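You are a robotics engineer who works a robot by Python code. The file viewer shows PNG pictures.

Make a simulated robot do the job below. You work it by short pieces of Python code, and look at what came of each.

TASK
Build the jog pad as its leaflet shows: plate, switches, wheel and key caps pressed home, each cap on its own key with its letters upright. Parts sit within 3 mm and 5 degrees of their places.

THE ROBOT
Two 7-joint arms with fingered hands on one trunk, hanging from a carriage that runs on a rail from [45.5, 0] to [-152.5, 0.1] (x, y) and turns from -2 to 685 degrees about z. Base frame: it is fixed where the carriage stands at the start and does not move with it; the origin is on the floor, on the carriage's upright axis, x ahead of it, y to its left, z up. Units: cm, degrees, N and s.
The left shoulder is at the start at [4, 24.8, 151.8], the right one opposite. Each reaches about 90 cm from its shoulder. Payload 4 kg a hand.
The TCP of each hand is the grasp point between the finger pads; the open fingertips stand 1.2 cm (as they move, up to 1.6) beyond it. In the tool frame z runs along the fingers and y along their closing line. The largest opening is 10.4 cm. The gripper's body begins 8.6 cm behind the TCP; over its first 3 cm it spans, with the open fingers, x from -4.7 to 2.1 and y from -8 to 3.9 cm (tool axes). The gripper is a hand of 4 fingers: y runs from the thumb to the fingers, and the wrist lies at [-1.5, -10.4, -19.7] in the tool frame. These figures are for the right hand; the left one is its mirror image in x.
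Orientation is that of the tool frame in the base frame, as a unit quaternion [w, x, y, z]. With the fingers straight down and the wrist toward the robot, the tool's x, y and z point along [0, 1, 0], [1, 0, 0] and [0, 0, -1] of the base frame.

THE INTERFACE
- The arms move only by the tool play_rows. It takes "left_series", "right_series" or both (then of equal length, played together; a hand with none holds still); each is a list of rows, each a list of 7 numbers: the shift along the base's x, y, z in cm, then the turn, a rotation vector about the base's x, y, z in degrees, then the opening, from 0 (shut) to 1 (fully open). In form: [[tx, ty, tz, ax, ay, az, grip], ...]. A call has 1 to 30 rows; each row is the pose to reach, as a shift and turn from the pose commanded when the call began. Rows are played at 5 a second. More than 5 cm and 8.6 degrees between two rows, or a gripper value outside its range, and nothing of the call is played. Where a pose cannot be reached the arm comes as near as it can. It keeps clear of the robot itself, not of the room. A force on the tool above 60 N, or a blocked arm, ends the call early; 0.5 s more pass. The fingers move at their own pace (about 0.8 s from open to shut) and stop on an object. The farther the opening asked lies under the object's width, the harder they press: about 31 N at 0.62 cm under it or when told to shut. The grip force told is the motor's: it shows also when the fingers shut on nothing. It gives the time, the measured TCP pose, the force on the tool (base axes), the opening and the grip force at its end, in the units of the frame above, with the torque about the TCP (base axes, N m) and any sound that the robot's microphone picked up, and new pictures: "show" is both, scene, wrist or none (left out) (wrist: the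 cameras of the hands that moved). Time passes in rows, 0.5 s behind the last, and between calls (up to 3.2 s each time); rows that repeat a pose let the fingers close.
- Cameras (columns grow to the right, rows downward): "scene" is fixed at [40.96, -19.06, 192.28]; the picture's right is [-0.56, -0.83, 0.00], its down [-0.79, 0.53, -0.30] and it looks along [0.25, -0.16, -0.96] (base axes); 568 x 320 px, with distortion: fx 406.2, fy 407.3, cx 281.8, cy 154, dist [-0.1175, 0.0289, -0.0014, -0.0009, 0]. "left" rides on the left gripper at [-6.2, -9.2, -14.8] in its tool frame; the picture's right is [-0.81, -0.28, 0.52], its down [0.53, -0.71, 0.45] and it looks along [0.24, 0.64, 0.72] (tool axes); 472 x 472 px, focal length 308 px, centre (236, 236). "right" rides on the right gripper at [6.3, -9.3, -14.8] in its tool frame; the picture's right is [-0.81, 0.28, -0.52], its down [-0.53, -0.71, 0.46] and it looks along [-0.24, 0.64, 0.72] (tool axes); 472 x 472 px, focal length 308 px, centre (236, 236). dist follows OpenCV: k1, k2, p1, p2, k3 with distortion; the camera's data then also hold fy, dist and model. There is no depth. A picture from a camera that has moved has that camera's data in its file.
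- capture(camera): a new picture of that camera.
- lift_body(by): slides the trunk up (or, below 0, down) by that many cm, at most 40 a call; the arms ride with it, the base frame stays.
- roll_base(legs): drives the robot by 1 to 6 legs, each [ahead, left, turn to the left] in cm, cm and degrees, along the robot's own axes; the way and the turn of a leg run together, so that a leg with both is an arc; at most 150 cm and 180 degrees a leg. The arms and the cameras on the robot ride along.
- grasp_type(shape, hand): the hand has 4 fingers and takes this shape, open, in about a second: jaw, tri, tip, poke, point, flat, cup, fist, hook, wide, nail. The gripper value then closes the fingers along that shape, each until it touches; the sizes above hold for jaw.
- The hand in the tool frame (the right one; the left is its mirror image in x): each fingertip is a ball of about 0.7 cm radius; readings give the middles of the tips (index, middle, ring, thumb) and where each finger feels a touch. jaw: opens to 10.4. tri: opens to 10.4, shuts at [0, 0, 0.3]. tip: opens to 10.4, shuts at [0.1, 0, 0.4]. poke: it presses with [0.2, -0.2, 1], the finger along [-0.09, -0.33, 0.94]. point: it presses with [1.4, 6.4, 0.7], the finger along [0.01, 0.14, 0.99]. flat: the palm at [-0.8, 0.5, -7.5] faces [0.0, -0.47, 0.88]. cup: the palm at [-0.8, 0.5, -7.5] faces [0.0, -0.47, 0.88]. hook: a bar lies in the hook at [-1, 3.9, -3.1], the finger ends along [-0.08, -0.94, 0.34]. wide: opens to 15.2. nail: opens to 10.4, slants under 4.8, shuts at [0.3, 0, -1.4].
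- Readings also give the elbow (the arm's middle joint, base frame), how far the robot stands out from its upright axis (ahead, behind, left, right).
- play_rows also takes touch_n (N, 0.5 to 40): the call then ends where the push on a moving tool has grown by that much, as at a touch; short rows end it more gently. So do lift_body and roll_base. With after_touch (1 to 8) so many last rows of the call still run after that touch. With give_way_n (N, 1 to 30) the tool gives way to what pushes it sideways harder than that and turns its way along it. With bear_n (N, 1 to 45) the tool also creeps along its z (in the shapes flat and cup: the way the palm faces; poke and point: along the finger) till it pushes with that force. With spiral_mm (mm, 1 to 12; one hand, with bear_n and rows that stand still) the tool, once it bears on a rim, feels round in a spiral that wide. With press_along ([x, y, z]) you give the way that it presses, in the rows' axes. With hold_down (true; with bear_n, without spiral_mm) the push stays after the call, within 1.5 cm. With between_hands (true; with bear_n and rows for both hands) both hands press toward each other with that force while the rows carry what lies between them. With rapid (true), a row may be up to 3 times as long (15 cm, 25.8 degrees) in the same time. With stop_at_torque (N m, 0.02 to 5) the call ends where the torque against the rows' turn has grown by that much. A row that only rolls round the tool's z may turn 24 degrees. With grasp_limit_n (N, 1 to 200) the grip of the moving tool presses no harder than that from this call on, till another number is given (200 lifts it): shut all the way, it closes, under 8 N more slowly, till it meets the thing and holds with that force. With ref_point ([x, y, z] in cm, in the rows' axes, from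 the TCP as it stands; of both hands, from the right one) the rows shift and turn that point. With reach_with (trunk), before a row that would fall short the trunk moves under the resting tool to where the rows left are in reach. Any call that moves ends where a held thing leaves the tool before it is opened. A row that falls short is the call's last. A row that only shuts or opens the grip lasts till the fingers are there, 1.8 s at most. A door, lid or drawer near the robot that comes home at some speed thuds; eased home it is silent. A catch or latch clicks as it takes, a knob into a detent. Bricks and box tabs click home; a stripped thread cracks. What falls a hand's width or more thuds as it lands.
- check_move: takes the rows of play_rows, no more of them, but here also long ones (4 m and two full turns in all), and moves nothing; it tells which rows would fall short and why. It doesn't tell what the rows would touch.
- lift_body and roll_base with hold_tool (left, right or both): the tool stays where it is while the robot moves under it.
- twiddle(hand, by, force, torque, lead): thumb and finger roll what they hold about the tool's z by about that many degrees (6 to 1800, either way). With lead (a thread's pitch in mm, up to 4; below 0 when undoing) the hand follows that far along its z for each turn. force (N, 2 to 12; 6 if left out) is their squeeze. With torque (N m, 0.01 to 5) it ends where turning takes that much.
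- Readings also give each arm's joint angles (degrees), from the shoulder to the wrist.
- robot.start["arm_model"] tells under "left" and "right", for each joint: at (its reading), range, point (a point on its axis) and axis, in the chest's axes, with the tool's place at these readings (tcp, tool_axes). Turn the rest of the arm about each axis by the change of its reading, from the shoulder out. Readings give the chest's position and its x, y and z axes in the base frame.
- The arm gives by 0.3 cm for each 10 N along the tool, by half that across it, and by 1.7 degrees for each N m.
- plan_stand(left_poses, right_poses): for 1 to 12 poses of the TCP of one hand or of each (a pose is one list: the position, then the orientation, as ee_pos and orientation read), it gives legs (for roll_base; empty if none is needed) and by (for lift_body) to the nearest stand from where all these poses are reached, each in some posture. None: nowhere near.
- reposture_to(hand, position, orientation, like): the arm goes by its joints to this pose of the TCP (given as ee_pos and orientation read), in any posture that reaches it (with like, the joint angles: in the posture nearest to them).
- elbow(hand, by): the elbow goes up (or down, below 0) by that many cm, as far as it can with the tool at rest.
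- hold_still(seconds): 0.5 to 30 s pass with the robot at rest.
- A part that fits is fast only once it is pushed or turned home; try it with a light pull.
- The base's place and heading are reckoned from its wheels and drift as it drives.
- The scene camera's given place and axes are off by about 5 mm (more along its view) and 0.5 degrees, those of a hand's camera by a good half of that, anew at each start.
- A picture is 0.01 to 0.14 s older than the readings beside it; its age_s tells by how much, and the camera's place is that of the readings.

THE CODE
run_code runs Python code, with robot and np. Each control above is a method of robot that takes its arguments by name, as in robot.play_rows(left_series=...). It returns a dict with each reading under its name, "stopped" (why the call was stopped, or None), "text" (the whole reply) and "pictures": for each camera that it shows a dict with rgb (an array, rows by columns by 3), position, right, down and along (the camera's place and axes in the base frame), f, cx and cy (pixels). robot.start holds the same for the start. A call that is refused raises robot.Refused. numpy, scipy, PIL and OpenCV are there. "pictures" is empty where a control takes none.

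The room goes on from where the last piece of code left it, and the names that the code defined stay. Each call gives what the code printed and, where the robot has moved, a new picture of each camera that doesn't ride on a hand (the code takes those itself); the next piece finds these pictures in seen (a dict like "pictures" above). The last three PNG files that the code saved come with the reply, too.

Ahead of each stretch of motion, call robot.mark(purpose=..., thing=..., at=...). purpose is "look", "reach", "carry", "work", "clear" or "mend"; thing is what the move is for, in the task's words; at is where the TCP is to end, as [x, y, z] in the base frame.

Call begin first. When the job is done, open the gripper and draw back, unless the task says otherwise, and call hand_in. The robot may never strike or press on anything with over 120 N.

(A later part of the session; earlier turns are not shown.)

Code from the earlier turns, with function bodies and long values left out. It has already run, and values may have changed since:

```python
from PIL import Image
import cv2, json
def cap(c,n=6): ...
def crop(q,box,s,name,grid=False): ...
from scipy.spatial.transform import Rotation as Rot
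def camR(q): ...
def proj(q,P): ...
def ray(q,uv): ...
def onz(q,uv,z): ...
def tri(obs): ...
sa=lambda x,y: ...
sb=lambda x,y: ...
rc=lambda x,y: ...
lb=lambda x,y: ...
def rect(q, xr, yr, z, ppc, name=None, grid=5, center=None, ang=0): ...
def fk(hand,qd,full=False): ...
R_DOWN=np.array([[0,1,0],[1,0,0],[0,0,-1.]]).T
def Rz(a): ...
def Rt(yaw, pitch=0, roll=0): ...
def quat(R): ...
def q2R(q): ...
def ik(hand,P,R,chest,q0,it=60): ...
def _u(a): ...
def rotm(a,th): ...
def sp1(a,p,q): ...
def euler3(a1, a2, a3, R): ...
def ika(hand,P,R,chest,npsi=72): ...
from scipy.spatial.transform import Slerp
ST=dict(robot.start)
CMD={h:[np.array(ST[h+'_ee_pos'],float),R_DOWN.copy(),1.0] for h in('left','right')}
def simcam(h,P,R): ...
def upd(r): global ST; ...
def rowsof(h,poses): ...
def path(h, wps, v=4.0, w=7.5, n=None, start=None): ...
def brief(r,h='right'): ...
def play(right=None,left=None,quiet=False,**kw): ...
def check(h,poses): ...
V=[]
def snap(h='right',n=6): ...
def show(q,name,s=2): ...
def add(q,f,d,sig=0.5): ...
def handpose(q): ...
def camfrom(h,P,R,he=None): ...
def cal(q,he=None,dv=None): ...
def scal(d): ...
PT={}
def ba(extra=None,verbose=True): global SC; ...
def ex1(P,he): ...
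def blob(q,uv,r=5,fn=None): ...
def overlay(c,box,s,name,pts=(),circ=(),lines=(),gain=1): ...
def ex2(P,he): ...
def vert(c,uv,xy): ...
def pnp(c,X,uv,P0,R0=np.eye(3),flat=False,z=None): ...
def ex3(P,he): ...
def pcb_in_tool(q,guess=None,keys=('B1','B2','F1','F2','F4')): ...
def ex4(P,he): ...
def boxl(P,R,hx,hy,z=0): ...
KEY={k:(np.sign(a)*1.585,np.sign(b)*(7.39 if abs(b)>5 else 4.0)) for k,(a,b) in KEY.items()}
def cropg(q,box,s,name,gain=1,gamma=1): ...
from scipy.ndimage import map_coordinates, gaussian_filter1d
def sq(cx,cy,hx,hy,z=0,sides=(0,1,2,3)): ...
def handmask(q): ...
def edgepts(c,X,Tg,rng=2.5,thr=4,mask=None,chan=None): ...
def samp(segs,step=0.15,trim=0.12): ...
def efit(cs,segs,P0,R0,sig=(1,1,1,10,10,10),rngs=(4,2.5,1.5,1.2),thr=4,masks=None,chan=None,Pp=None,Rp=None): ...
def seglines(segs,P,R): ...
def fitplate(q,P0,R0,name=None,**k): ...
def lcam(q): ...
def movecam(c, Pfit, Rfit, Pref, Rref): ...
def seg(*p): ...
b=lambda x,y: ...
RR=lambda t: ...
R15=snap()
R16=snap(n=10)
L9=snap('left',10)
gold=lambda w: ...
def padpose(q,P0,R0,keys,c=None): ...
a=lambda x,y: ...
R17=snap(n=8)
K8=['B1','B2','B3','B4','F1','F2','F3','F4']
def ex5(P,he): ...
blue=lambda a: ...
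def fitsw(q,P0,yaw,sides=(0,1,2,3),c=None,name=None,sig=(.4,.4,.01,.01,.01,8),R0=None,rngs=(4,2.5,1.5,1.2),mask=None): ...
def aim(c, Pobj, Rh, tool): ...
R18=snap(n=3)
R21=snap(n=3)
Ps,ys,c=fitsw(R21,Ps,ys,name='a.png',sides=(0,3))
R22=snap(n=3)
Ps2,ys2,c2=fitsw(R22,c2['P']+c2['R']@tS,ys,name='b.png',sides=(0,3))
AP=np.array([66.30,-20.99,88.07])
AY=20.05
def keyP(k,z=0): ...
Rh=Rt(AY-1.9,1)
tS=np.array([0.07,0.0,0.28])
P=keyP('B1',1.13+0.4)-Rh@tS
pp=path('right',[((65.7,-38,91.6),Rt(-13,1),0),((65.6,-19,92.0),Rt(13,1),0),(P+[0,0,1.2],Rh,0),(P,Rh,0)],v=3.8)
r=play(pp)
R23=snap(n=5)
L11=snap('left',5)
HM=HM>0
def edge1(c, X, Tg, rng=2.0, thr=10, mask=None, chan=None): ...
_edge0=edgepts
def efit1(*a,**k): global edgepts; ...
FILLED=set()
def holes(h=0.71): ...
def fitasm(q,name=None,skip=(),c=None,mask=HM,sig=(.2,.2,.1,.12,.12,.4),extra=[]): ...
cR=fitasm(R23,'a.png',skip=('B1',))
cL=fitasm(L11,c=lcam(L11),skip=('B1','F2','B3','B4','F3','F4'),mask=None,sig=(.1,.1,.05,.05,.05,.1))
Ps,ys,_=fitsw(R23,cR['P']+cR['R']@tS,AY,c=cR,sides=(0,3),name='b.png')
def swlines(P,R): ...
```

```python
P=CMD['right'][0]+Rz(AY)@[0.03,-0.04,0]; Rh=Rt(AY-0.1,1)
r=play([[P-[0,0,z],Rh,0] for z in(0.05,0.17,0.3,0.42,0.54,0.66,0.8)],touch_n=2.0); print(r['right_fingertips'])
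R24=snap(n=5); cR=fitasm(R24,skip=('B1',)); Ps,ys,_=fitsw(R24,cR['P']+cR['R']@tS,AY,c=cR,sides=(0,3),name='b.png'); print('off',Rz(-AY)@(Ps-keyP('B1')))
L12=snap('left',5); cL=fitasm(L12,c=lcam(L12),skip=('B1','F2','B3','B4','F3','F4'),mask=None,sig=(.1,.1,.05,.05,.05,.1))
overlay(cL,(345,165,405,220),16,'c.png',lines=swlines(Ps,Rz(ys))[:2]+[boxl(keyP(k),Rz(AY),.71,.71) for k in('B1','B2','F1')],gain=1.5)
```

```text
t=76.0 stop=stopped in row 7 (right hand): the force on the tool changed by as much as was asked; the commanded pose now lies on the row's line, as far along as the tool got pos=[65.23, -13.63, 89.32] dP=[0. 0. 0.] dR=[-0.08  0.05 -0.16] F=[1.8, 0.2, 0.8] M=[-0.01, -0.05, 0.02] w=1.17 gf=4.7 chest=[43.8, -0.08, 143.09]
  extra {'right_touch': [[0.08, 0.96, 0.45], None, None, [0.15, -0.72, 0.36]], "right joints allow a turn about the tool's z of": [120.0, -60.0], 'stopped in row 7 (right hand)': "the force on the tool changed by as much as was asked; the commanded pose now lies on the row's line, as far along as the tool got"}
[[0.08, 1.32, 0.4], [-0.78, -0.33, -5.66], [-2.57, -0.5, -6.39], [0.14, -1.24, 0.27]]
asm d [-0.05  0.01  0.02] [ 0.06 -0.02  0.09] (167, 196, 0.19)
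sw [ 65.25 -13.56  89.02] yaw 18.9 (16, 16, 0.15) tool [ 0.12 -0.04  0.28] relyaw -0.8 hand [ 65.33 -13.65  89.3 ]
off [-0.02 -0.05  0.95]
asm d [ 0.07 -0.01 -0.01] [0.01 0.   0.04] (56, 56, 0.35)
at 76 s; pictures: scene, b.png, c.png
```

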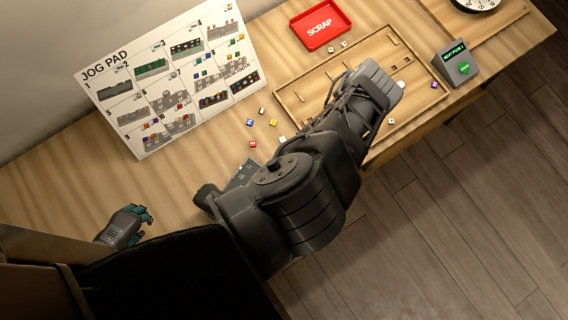

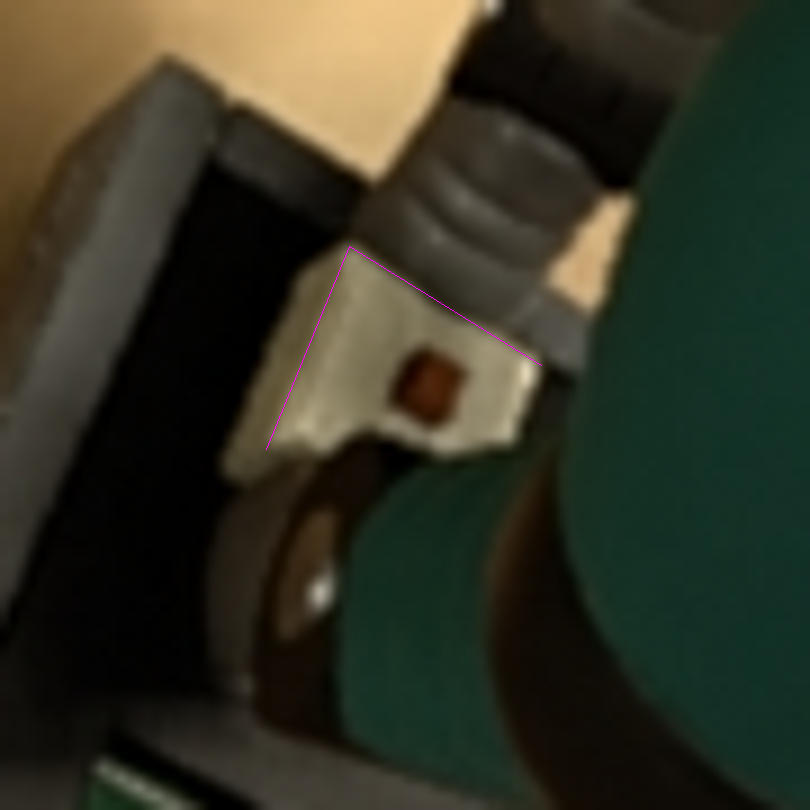

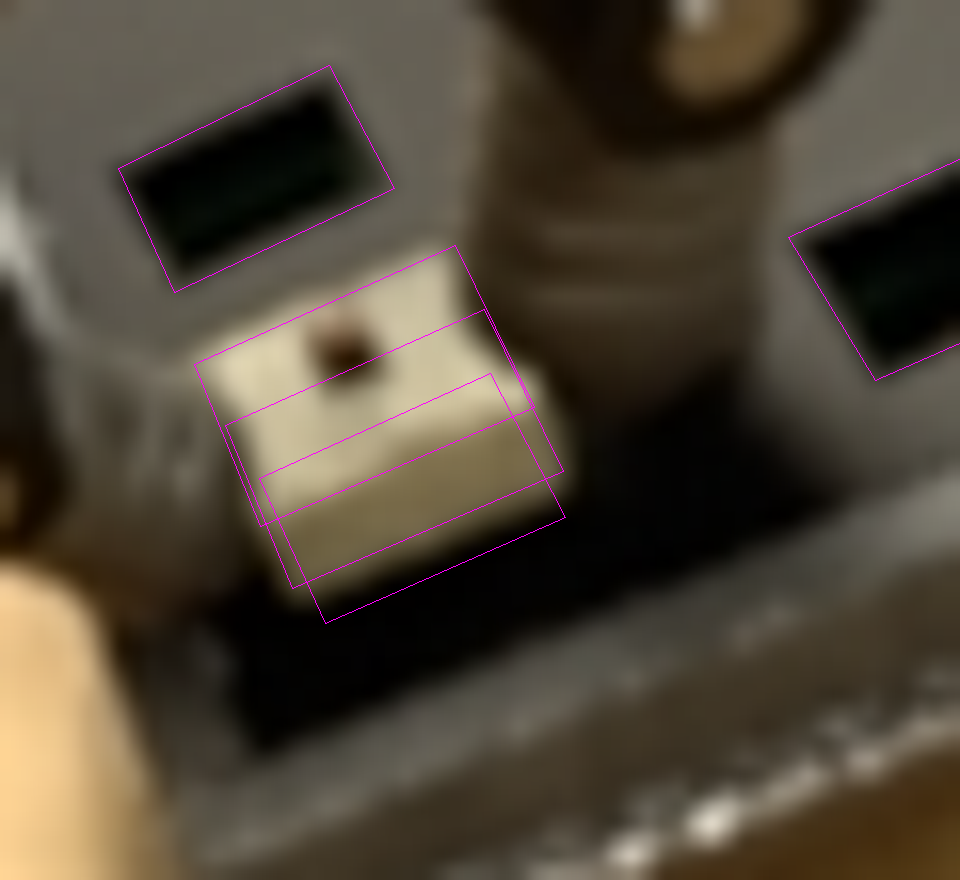

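```python
P=CMD['right'][0].copy()
r=play([[P,Rh,0.2],[P+[0,0,.4],Rh,0.2],[P+[0,0,.85],Rh,0.2]]); print(r['right_fingertips'])
R25=snap(n=4); cR=fitasm(R25,skip=('B1',)); Ps,ys,_=fitsw(R25,keyP('B1',0.56),AY,c=cR,sides=(0,1,3),name='b.png'); print('off',Rz(-AY)@(Ps-keyP('B1')))
L13=snap('left',4); cL=fitasm(L13,c=lcam(L13),skip=('B1','F2','B3','B4','F3','F4'),mask=None,sig=(.1,.1,.05,.05,.05,.1))
overlay(cL,(345,165,405,220),16,'c.png',lines=swlines(keyP('B1',.56),Rz(AY))[:2],gain=1.5)
```

```text
t=77.7 stop=None pos=[65.17, -13.6, 90.24] dP=[-0.06  0.03  0.07] dR=[-0.11  0.21 -0.16] F=[0.4, 0.0, -0.1] M=[-0.04, 0.01, -0.01] w=2.02 gf=0.0 chest=[43.78, -0.08, 143.1]
  extra {"right joints allow a turn about the tool's z of": [120.0, -50.0]}
[[0.12, 1.76, 0.42], [-0.8, -0.4, -5.08], [-2.56, -0.64, -5.68], [-0.07, -1.74, 0.26]]
asm d [-0.12 -0.01  0.1 ] [ 0.03 -0.01  0.01] (166, 196, 0.16)
sw [ 65.36 -13.54  88.63] yaw 20.6 (20, 24, 0.07) tool [0.08 0.14 1.54] relyaw 0.8 hand [ 65.29 -13.65  90.17]
off [ 0.09 -0.07  0.56]
asm d [ 0.08  0.06 -0.01] [0.01 0.   0.06] (56, 56, 0.38)
at 78 s; pictures: scene, b.png, c.png
```

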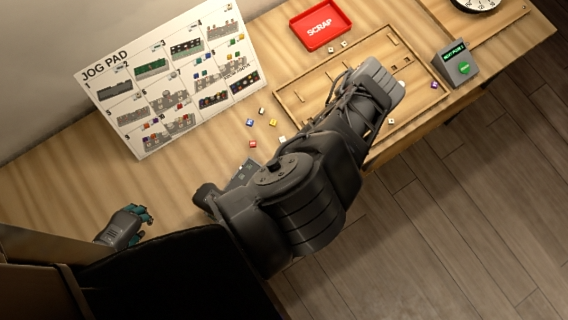

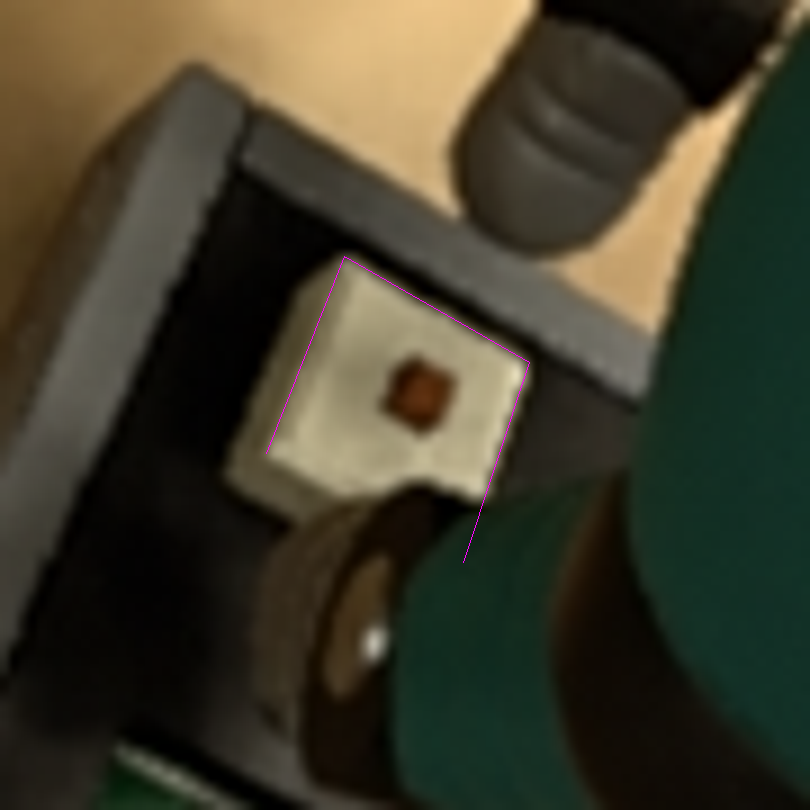

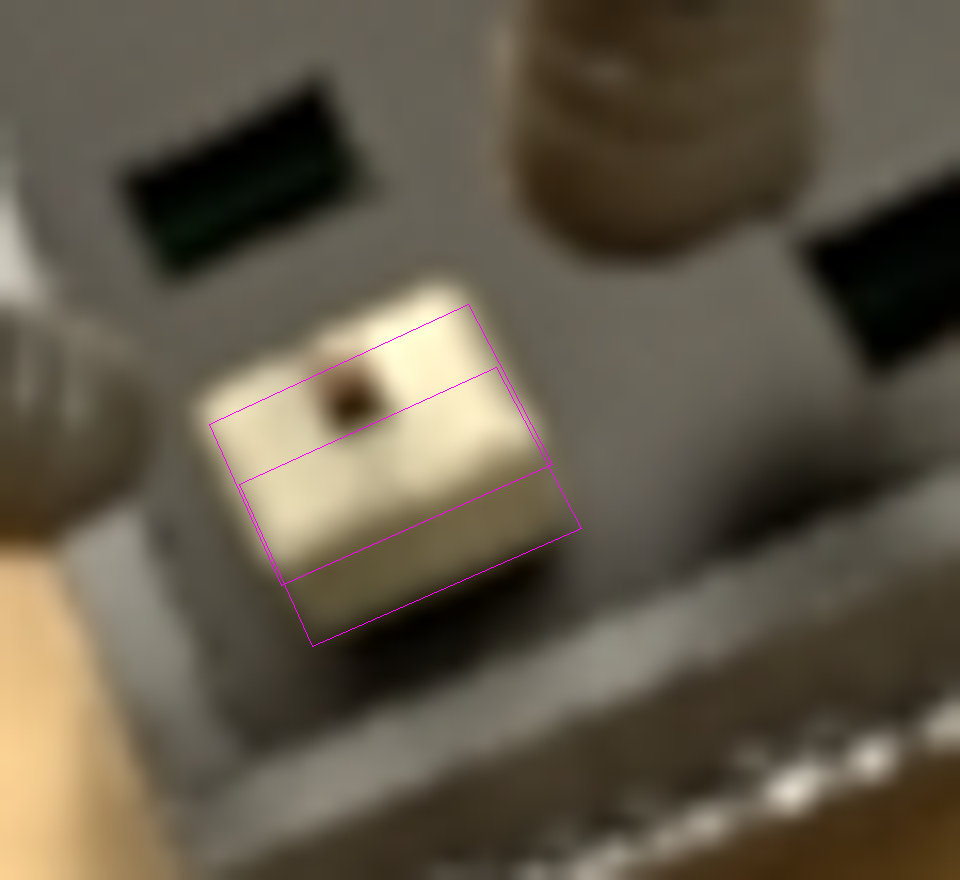

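```python
robot.mark(purpose='work',thing='switch',at=[65.25,-13.55,89.9])
P=CMD['right'][0]+Rh@[0,0.06,0]
r=play([[P+[0,0,.1],Rh,0.0]]+[[P-[0,0,z],Rh,0] for z in(0.1,0.3,0.5,0.7,0.9,1.1,1.3,1.5)],touch_n=22,grasp_limit_n=15); print(r['right_fingertips'])
R26=snap(n=4); cR=fitasm(R26,skip=('B1',)); Ps,ys,_=fitsw(R26,keyP('B1',0.7),AY,c=cR,sides=(3,),name='b.png'); print('off',Rz(-AY)@(Ps-keyP('B1')))
L14=snap('left',4); cL=fitasm(L14,c=lcam(L14),skip=('B1','F2','B3','B4','F3','F4'),mask=None,sig=(.1,.1,.05,.05,.05,.1))
overlay(cL,(345,165,405,220),16,'c.png',lines=swlines(keyP('B1',.56),Rz(AY))[:2],gain=1.5)
```

```text
t=80.2 stop=stopped in row 9 (right hand): the force on the tool changed by as much as was asked; the commanded pose now lies on the row's line, as far along as the tool got pos=[65.39, -13.33, 89.86] dP=[0. 0. 0.] dR=[ 0.2  -0.14 -0.16] F=[-1.8, -0.8, 5.5] M=[-0.02, 0.04, -0.03] w=0.0 gf=7.3 chest=[43.77, -0.1, 143.08]
  extra {'right_touch': [None, None, None, [0.0, -0.07, 0.59]], "right joints allow a turn about the tool's z of": [120.0, -60.0], 'heard': 'snap', 'stopped in row 9 (right hand)': "the force on the tool changed by as much as was asked; the commanded pose now lies on the row's line, as far along as the tool got"}
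[[0.21, 0.28, 0.33], [-0.89, -0.35, -5.17], [-2.56, -0.65, -6.01], [-0.11, -0.43, 0.27]]
asm d [-0.01  0.1  -0.02] [0.06 0.01 0.04] (166, 196, 0.15)
sw [ 65.19 -13.33  88.77] yaw 19.3 (7, 8, 0.06) tool [ 0.17 -0.15  1.14] relyaw -0.5 hand [ 65.41 -13.44  89.91]
off [0.   0.18 0.7 ]
asm d [ 0.09  0.03 -0.05] [-0.   -0.   -0.05] (51, 56, 0.3)
at 80 s; pictures: scene, b.png, c.png
```

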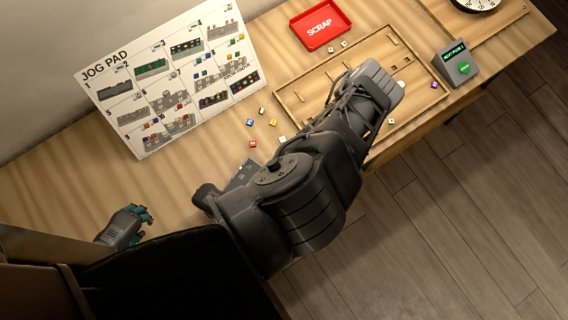

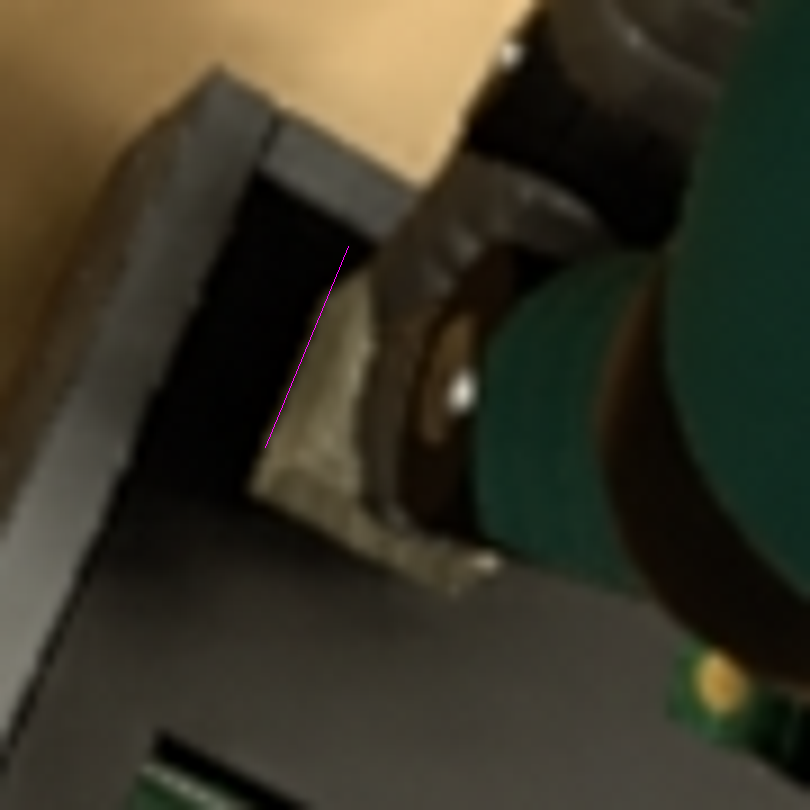

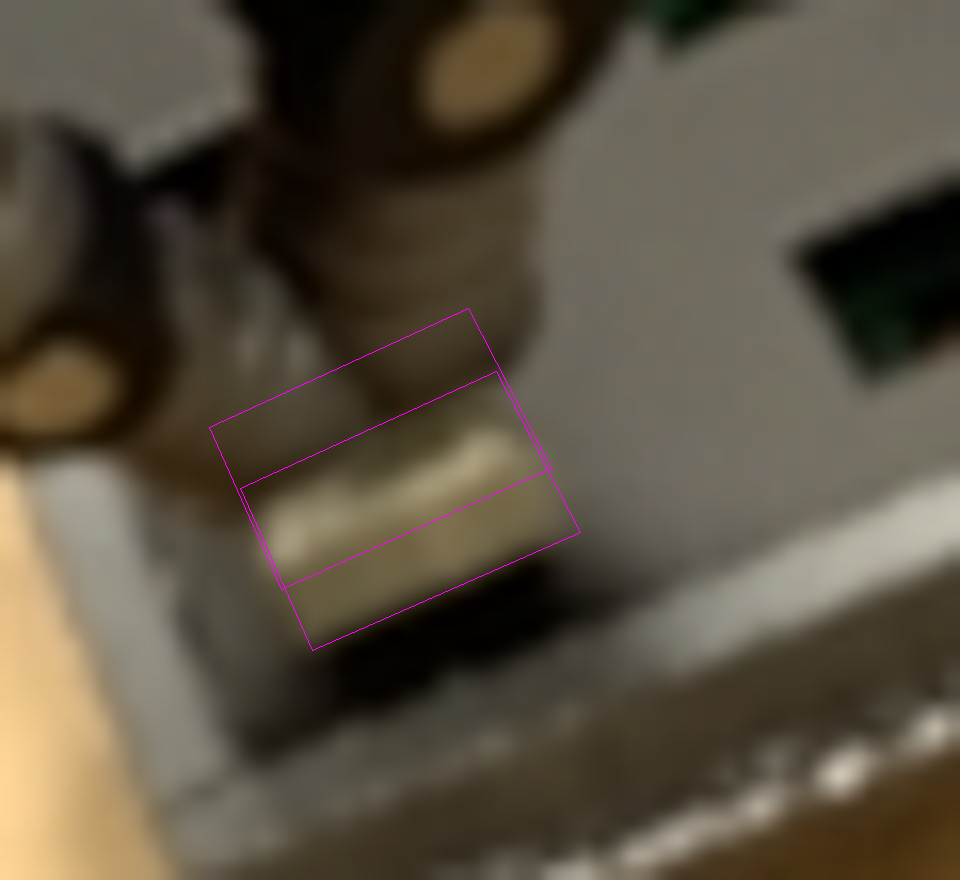

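```python
FILLED.add('B1'); SWZ=0.70
print(PT['tray_in'],PT['tray_bl'],PT['H1'])
def resync():
    F=np.array(ST['right_contact_force']); CMD['right'][0]=np.array(ST['right_ee_pos'])-F*[.015,.015,.03]
def yawof(R): M=R@R_DOWN.T; return np.degrees(np.arctan2(M[1,0],M[0,0]))
def travel(P,R,g,up=1.6,down=1.2,zmin=91.8,g0=None,v=4.0,via=None):
    P0,R0,gc=CMD['right']; P=np.array(P,float); d=P-P0; L=np.linalg.norm(d[:2]); u=np.r_[d[:2]/max(L,1e-6),0]
    sl=Slerp([0,1],Rot.from_matrix([R0,R])); I=lambda t:sl(t).as_matrix(); e=min(4.0,L/4)
    z=max(zmin,P0[2]+up+.3,P[2]+down+.3); g0=gc if g0 is None else g0
    w=[(P0+[0,0,up],I(0.02),g0),(np.r_[(P0+u*e)[:2],z],I(0.15),(g0+g)/2)]
    if via: w+=via
    w+=[(np.r_[(P-u*e)[:2],z],I(0.87),g),(P+[0,0,down],I(0.99),g),(P,R,g)]
    return path('right',w,v=v)
def go(pp,**k):
    q=pp if len(pp)<=30 else [pp[int(i)] for i in np.linspace(0,len(pp)-1,30).round()]
    t=robot.check_move(right_series=rowsof('right',q))['text']
    if 'every row' not in t: print(t); raise RuntimeError('reach')
    print(len(pp),'rows'); return play(pp,**k)
def reach_sw(P,yaw,hover=1.35,g=0.26,**k):
    global Ps,ys,cS
    robot.mark(purpose='reach',thing='switch',at=[P[0],P[1],P[2]+0.3])
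    r=go(travel(np.array(P)+[0,0,hover],Rt(yaw,1),g,down=0.9,**k))
    q=snap(n=4); Ps,ys,cS=fitsw(q,P,yaw,name='a.png',rngs=(6,4,2.5,1.5,1.2)); show(q,'b.png'); return q
resync(); q=reach_sw([59.23,-38.3,87.21],28.1)
```

```text
[ 85.31 -45.15  87.41] [ 85.56 -44.56  88.07] [ 72.15 -48.5   88.02]
9 rows
t=82.5 stop=None pos=[59.18, -38.41, 88.55] dP=[-0.05 -0.11 -0.01] dR=[ 0.04  0.18 -0.26] F=[-0.3, -0.6, -0.6] M=[-0.02, 0.01, 0.01] w=2.7 gf=0.1 chest=[43.78, -0.08, 143.1]
  extra {"right joints allow a turn about the tool's z of": [70.0, -10.0]}
sw [ 59.14 -38.25  87.21] yaw 27.4 (31, 32, 0.12) tool [0.1  0.06 1.38] relyaw -0.5 hand [ 59.16 -38.36  88.59]
at 82 s; pictures: scene, a.png, b.png
```

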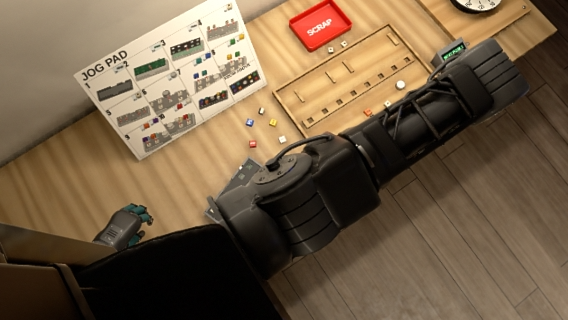

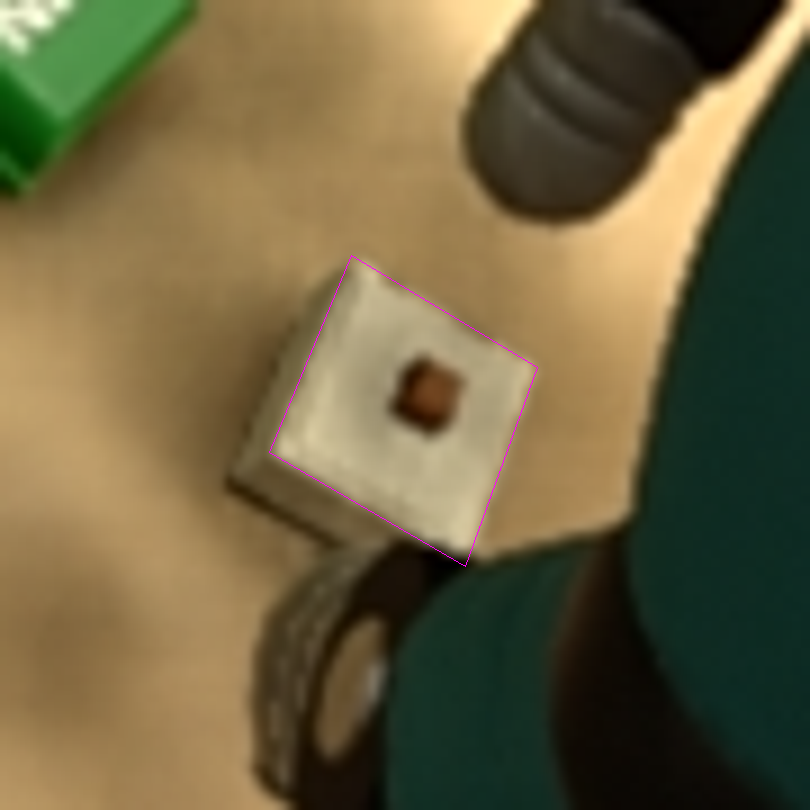

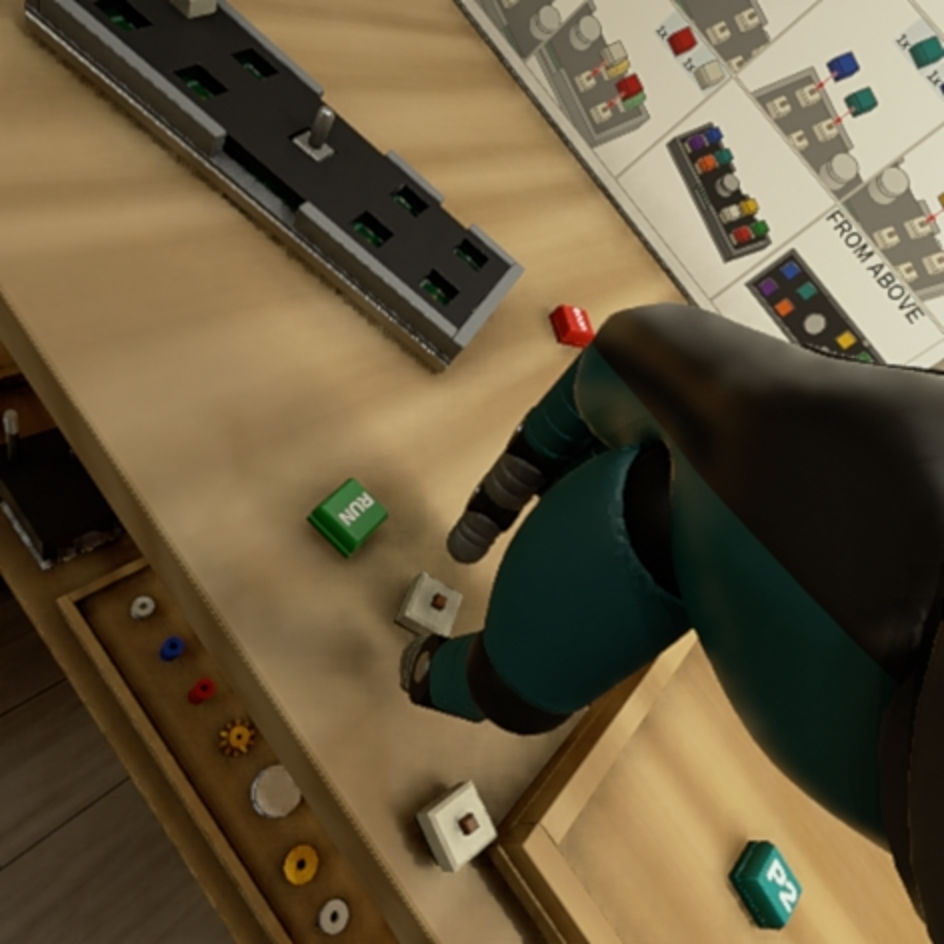

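```python
def grab_sw(zt=0.30,lim=5):
    global tS
    Rh=Rt(ys,1); P=aim(cS,Ps,Rh,[0.05,0.0,zt]); P0=CMD['right'][0]; g=0.23
    r=play([[P0+(P-P0)*[.8,.8,.45],Rh,g],[P+[0,0,.2],Rh,g],[P,Rh,g],[P,Rh,0.0]],grasp_limit_n=lim,quiet=True); brief(r); print(r['right_fingertips'])
    t=[x for x in r.get('right_touch',[]) if x]
    q=snap(n=3); c=cal(q); zz=0.5*(c['P'][2]-Ps[2])+0.5*zt
    p,y,c=fitsw(q,c['P']+c['R']@[0.07,0,zz],ys,sides=(0,3)); tS=c['R'].T@(p-c['P'])
    ok=len(t)==2 and 0.85<r['right_width']<1.35; print('ok',ok); return ok
def carry_sw(k,yaw=None,**kw):
    Rh=Rt((AY if yaw is None else yaw)+0.5,1); P=keyP(k,1.13+0.35)-Rh@tS
    robot.mark(purpose='carry',thing='switch',at=(P-[0,0,.5]).round(2).tolist())
    return go(travel(P,Rh,0.0,down=1.0,**kw))
def swtops(): return sum([[(b,a) for a,b in sq(*KEY[k],.79,.79,SWZ)] for k in FILLED],[])
def look_sw(k,sides=(0,3)):
    global off,dyaw,cR
    q=snap(n=5); cR=fitasm(q,'a.png',skip=(k,),extra=swtops())
    hy=yawof(cR['R']); p,y,_=fitsw(q,cR['P']+cR['R']@tS,hy,c=cR,sides=sides,name='b.png',sig=(.4,.4,.01,.01,.01,2.5))
    off=Rz(-AY)@(p-keyP(k)); dyaw=(y-AY+45)%90-45; print('off',off,'dyaw %.1f'%dyaw)
    l=snap('left',4); cL=lcam(l); cL=movecam(cL,AP+[0.07,0.03,-0.02],Rz(AY),AP,Rz(AY)); u,v=proj(cL,p)[0].round().astype(int)
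    overlay(cL,(u-30,v-25,u+30,v+25),14,'c.png',lines=swlines(p,Rz(y))[:2]+[boxl(keyP(j),Rz(AY),.71,.71) for j in K8 if j not in FILLED and j!=k],gain=1.5)
if grab_sw(): carry_sw('B2'); look_sw('B2')
```

```text
t=84.6 stop=None pos=[59.13, -38.45, 87.59] dP=[-0.11 -0.22  0.11] dR=[-0.01  0.33 -0.22] F=[0.6, 0.1, 1.1] M=[0.0, 0.01, 0.03] w=1.14 gf=5.1 chest=[43.78, -0.09, 143.1]
  extra {'right_touch': [[0.0, 0.67, 0.42], None, None, [-0.03, -0.97, 0.38]], "right joints allow a turn about the tool's z of": [70.0, -20.0]}
[[0.13, 1.17, 0.42], [-0.91, -0.44, -5.11], [-2.46, -0.66, -5.92], [-0.03, -1.43, 0.31]]
sw [ 58.98 -38.38  87.25] yaw 28.2 (16, 16, 0.06) tool [ 0.17 -0.18  0.35] relyaw 0.9 hand [ 59.23 -38.45  87.59]
ok True
9 rows
t=86.9 stop=None pos=[66.7, -17.06, 89.84] dP=[ 0.05 -0.28 -0.05] dR=[-0.49  0.06  0.23] F=[-0.7, 0.5, 0.2] M=[0.0, 0.05, 0.03] w=1.1 gf=5.0 chest=[43.78, -0.08, 143.14]
  extra {'right_touch': [[0.09, 0.66, 0.32], None, None, [-0.02, -0.9, 0.51]], "right joints allow a turn about the tool's z of": [130.0, -50.0]}
asm d [ 0.04 -0.03  0.08] [ 0.14 -0.07  0.11] (198, 200, 0.16)
sw [ 66.38 -16.83  89.51] yaw 19.4 (14, 16, 0.24) tool [ 0.4  -0.19  0.34] relyaw -1.3 hand [ 66.71 -17.14  89.85]
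off [-0.08 -0.12  1.44] dyaw -0.7
at 87 s; pictures: scene, a.png, b.png, c.png
```

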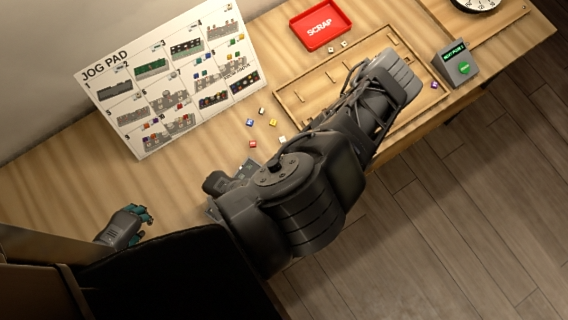

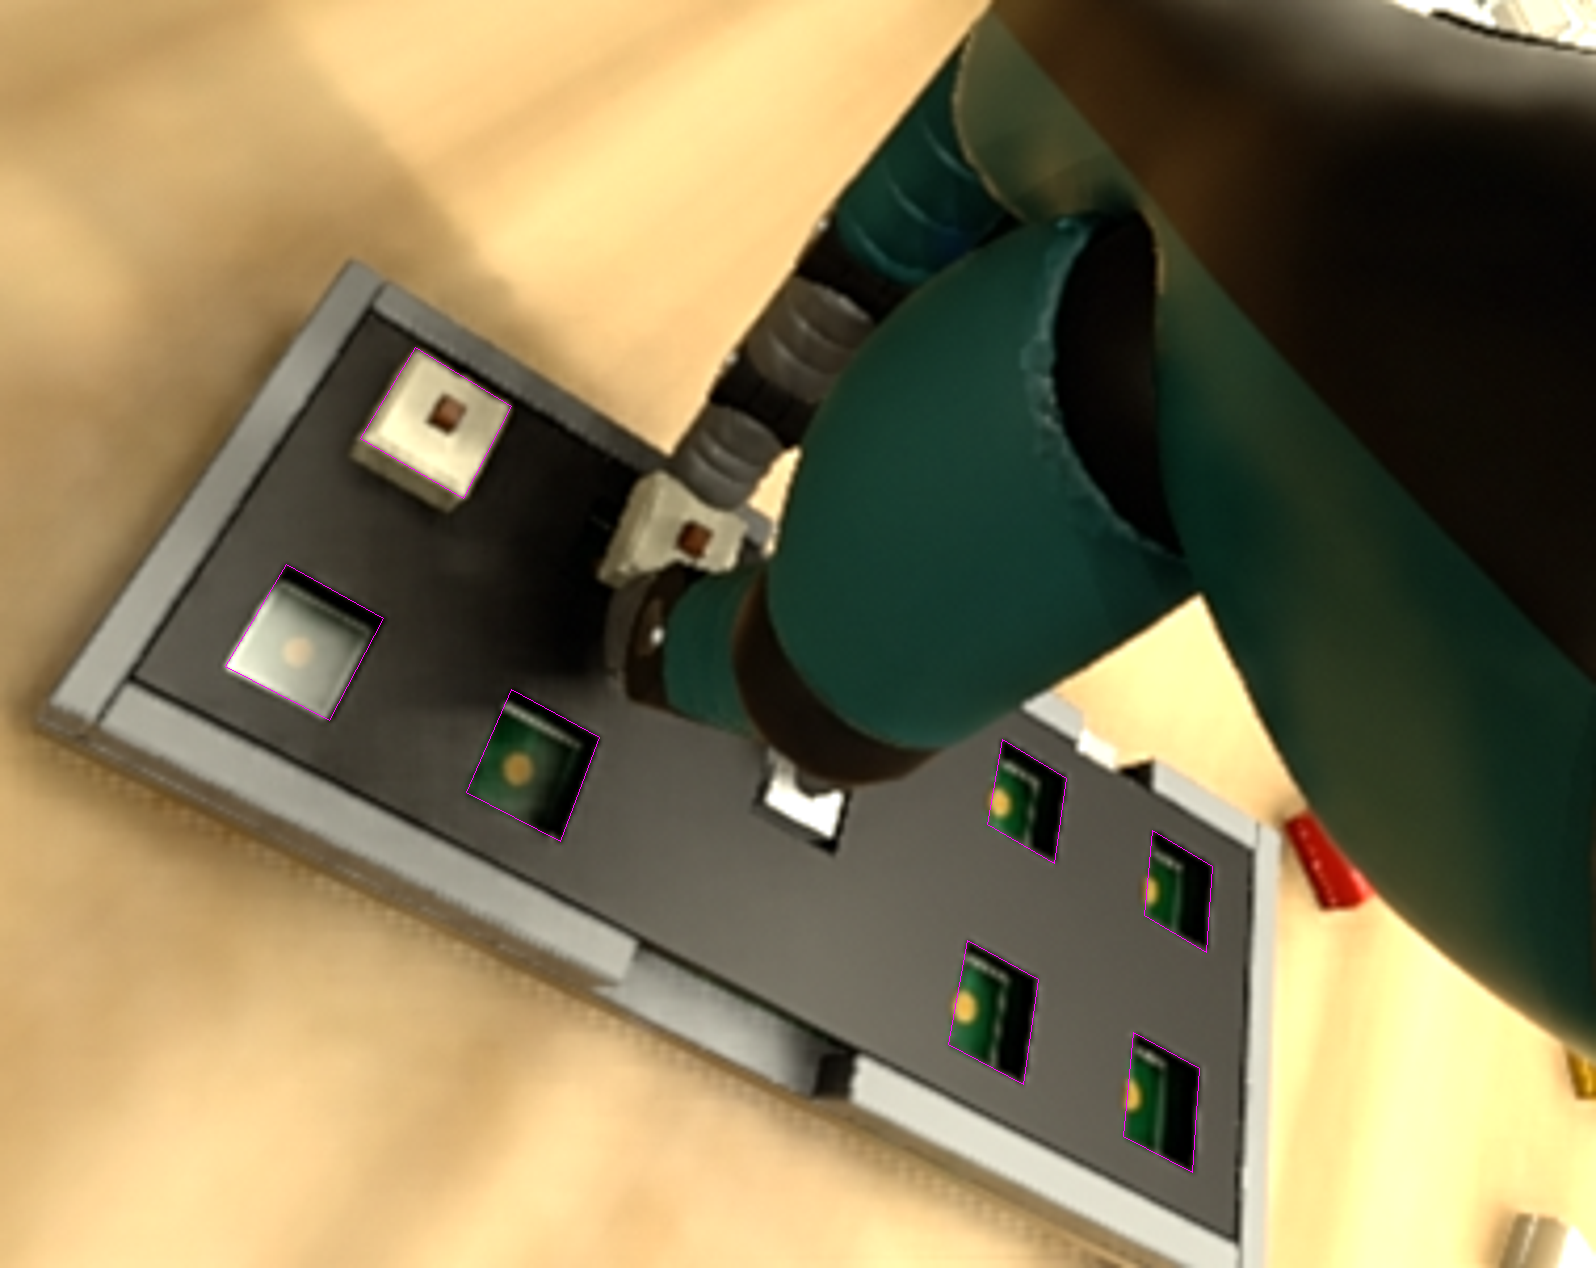

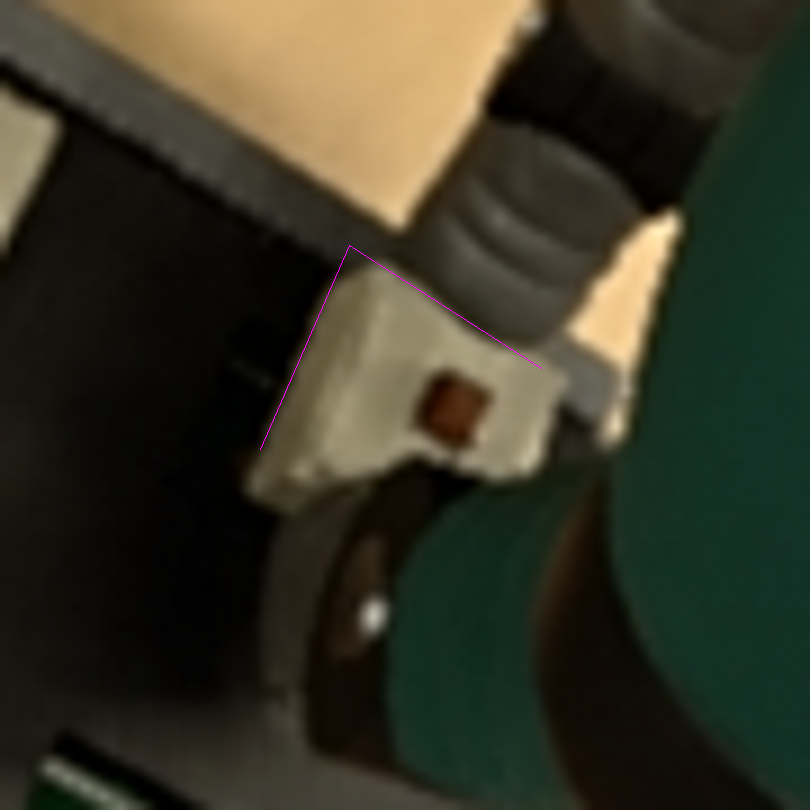

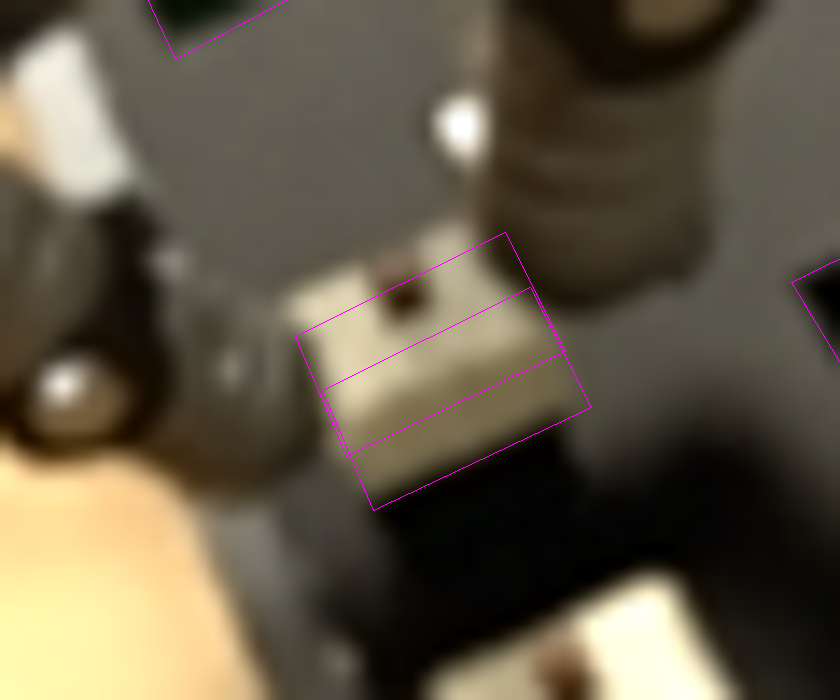

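```python
def stem(q,uv,r=6):
    uv=np.array(uv,float)
    for it in range(3):
        u,v=int(uv[0]),int(uv[1]); w=q['f32'][v-r:v+r+1,u-r:u+r+1]; G=w[...,1]+w[...,2]; yy,xx=np.mgrid[-r:r+1,-r:r+1]
        red=(w[...,0]+4)/(w[...,1]+4); ref=np.percentile(G,70)
        s=np.clip((0.82*ref-G)/(0.3*ref),0,1)*((xx+u+.5-uv[0])**2+(yy+v+.5-uv[1])**2<(5.6 if it else 6.5)**2)*np.clip((red-1.12)/0.15,0,1)
        uv=np.array([u+.5+(s*xx).sum()/s.sum(),v+.5+(s*yy).sum()/s.sum()])
    return uv,s.sum()
Rq=[q for q in V if q['hand']=='right']
for q,P,y in((R17,[65.63,-41.3,87.21],-18),(R18,[65.67,-41.21,87.21],-18),(Rq[-3],[59.14,-38.25,87.21],27.4)):
    p,y,c=fitsw(q,P,y); uv,n=stem(q,proj(c,p+[0,0,.28])[0]); print('  stem',vert(c,uv,p)[0]-p[2],vert(c,uv,p)[1],n)
```

```text
sw [ 65.63 -41.3   87.21] yaw -18.3 (32, 32, 0.1) tool [ 0.1  -0.07  3.34] relyaw 0.3 hand [ 65.62 -41.41  90.55]
  stem 0.29131080997794356 0.0 36.648251823052135
sw [ 65.67 -41.21  87.21] yaw -17.0 (31, 32, 0.11) tool [-0.01  0.09  0.91] relyaw 1.6 hand [ 65.58 -41.17  88.12]
  stem 0.2905429164948288 0.02 51.86547606335381
sw [ 59.14 -38.25  87.21] yaw 27.4 (31, 32, 0.12) tool [0.1  0.06 1.38] relyaw -0.5 hand [ 59.16 -38.36  88.59]
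  stem 0.28149055791240585 0.0 46.18951782784603
at 87 s; pictures: none, as the robot has not moved
```

```python
def heldsw(q,c,t0):
    p0=c['P']+c['R']@t0; uv,n=stem(q,proj(c,p0+[0,0,.29])[0]); p=onz(c,uv,p0[2]+.29)-[0,0,.29]
    # yaw and lean from the outer edges
    hy=yawof(c['R']); S=sq(0,0,.79,.79,-.29,(0,))+sq(0,0,.79,.79,-.29-.62,(3,))
    _,R,info=efit(c,S,p+[0,0,.29],Rz(hy),sig=(.002,.002,.002,1,5,2.5),masks=handmask(q),chan=blue,rngs=(2.5,1.5,1.2))
    rv=Rot.from_matrix(Rz(-hy)@R).as_rotvec(degrees=True); p=p+[0,0,.29]-R@[0,0,.29]
    print('held tool',c['R'].T@(p-c['P']),'rel rot',rv,info,'n %.0f'%n); return p,R
def look_sw(k,q=None,l=None):
    global off,dyaw,cR
    q=q or snap(n=5); cR=fitasm(q,skip=(k,),extra=swtops())
    p,R=heldsw(q,cR,tS); y=np.degrees(np.arctan2(R[1,0],R[0,0]))
    off=Rz(-AY)@(p-keyP(k)); dyaw=(y-AY+45)%90-45; print('off',off,'dyaw %.1f'%dyaw)
    ls=[boxl(p,R,.79,.79),boxl(p,R,.79,.79,-.62)]
    u,v=proj(cR,p)[0].round().astype(int); im1=overlay(cR,(u-35,v-35,u+35,v+35),10,'b.png',lines=ls,gain=1.5)
    l=l or snap('left',4); cL=movecam(lcam(l),AP+[0.07,0.03,-0.02],Rz(AY),AP,Rz(AY)); u,v=proj(cL,p)[0].round().astype(int)
    im2=overlay(cL,(u-25,v-25,u+25,v+25),14,'b.png',lines=ls+[boxl(keyP(j),Rz(AY),.71,.71) for j in K8 if j not in FILLED and j!=k],gain=1.5)
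    im=Image.new('RGB',(1400,700)); im.paste(im1,(0,0)); im.paste(im2,(700,0)); im.save('b.png')
tS0=tS.copy(); tS=np.array([0.07,0,0.28]); FILLED.clear(); look_sw('B1',R24,L12); FILLED.add('B1'); tS=tS0
look_sw('B2',V[-2],V[-1])
```

```text
asm d [-0.05  0.01  0.02] [ 0.06 -0.02  0.09] (167, 196, 0.19)
held tool [ 0.16 -0.02  0.28] rel rot [ 0.21  1.1  -0.57] (16, 16, 0.11) n 55
off [-0.01 -0.01  0.95] dyaw -0.9
asm d [ 0.04 -0.03  0.08] [ 0.14 -0.07  0.11] (198, 200, 0.16)
held tool [ 0.21 -0.19  0.34] rel rot [-0.49 -2.39  0.3 ] (16, 16, 0.12) n 52
off [-0.08 -0.31  1.44] dyaw 0.9
at 87 s; pictures: b.png
```

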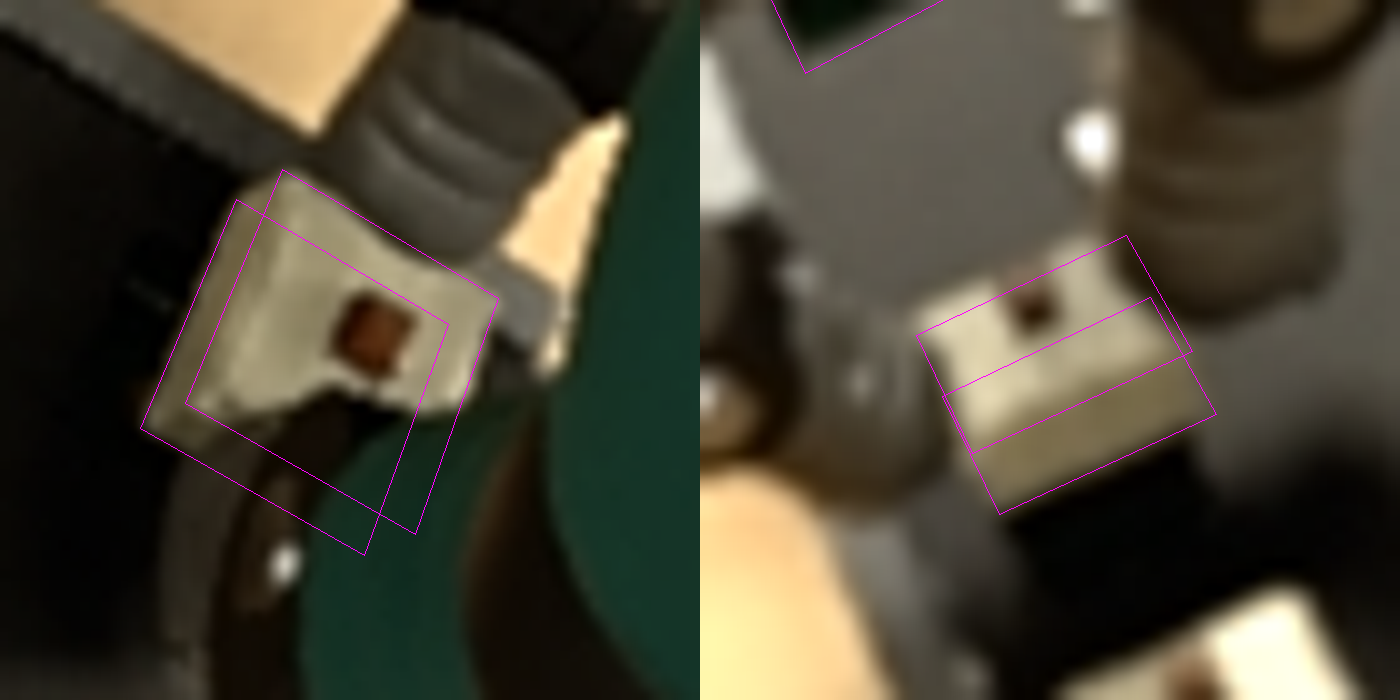

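```python
def lower_sw(k):
    P=CMD['right'][0]-Rz(AY)@[off[0],off[1],0]; Rh=Rz(-np.clip(dyaw,-3,3)*0.7)@CMD['right'][1]; h=off[2]
    zs=np.r_[max(0,h-1.35),np.arange(max(0.05,h-1.3),h-0.45,0.13)]
    r=play([[P-[0,0,z],Rh,0] for z in zs],touch_n=2.0); look_sw(k)
lower_sw('B2')
```

```text
t=89.0 stop=stopped in row 8 (right hand): the force on the tool changed by as much as was asked; the commanded pose now lies on the row's line, as far along as the tool got pos=[66.51, -16.56, 89.28] dP=[0. 0. 0.] dR=[-0.24  0.03 -0.15] F=[-0.5, -0.9, 0.3] M=[-0.03, 0.02, 0.03] w=1.08 gf=5.0 chest=[43.78, -0.09, 143.14]
  extra {'right_touch': [[0.1, 0.78, 0.51], None, None, [-0.01, -0.85, 0.53]], "right joints allow a turn about the tool's z of": [130.0, -60.0], 'stopped in row 8 (right hand)': "the force on the tool changed by as much as was asked; the commanded pose now lies on the row's line, as far along as the tool got"}
asm d [-0.02  0.11  0.03] [ 0.17 -0.02  0.03] (199, 200, 0.16)
held tool [ 0.21 -0.29  0.34] rel rot [-4.08 -7.72  0.78] (16, 16, 0.21) n 60
off [-0.17  0.08  0.83] dyaw 0.8
at 89 s; pictures: scene, b.png
```

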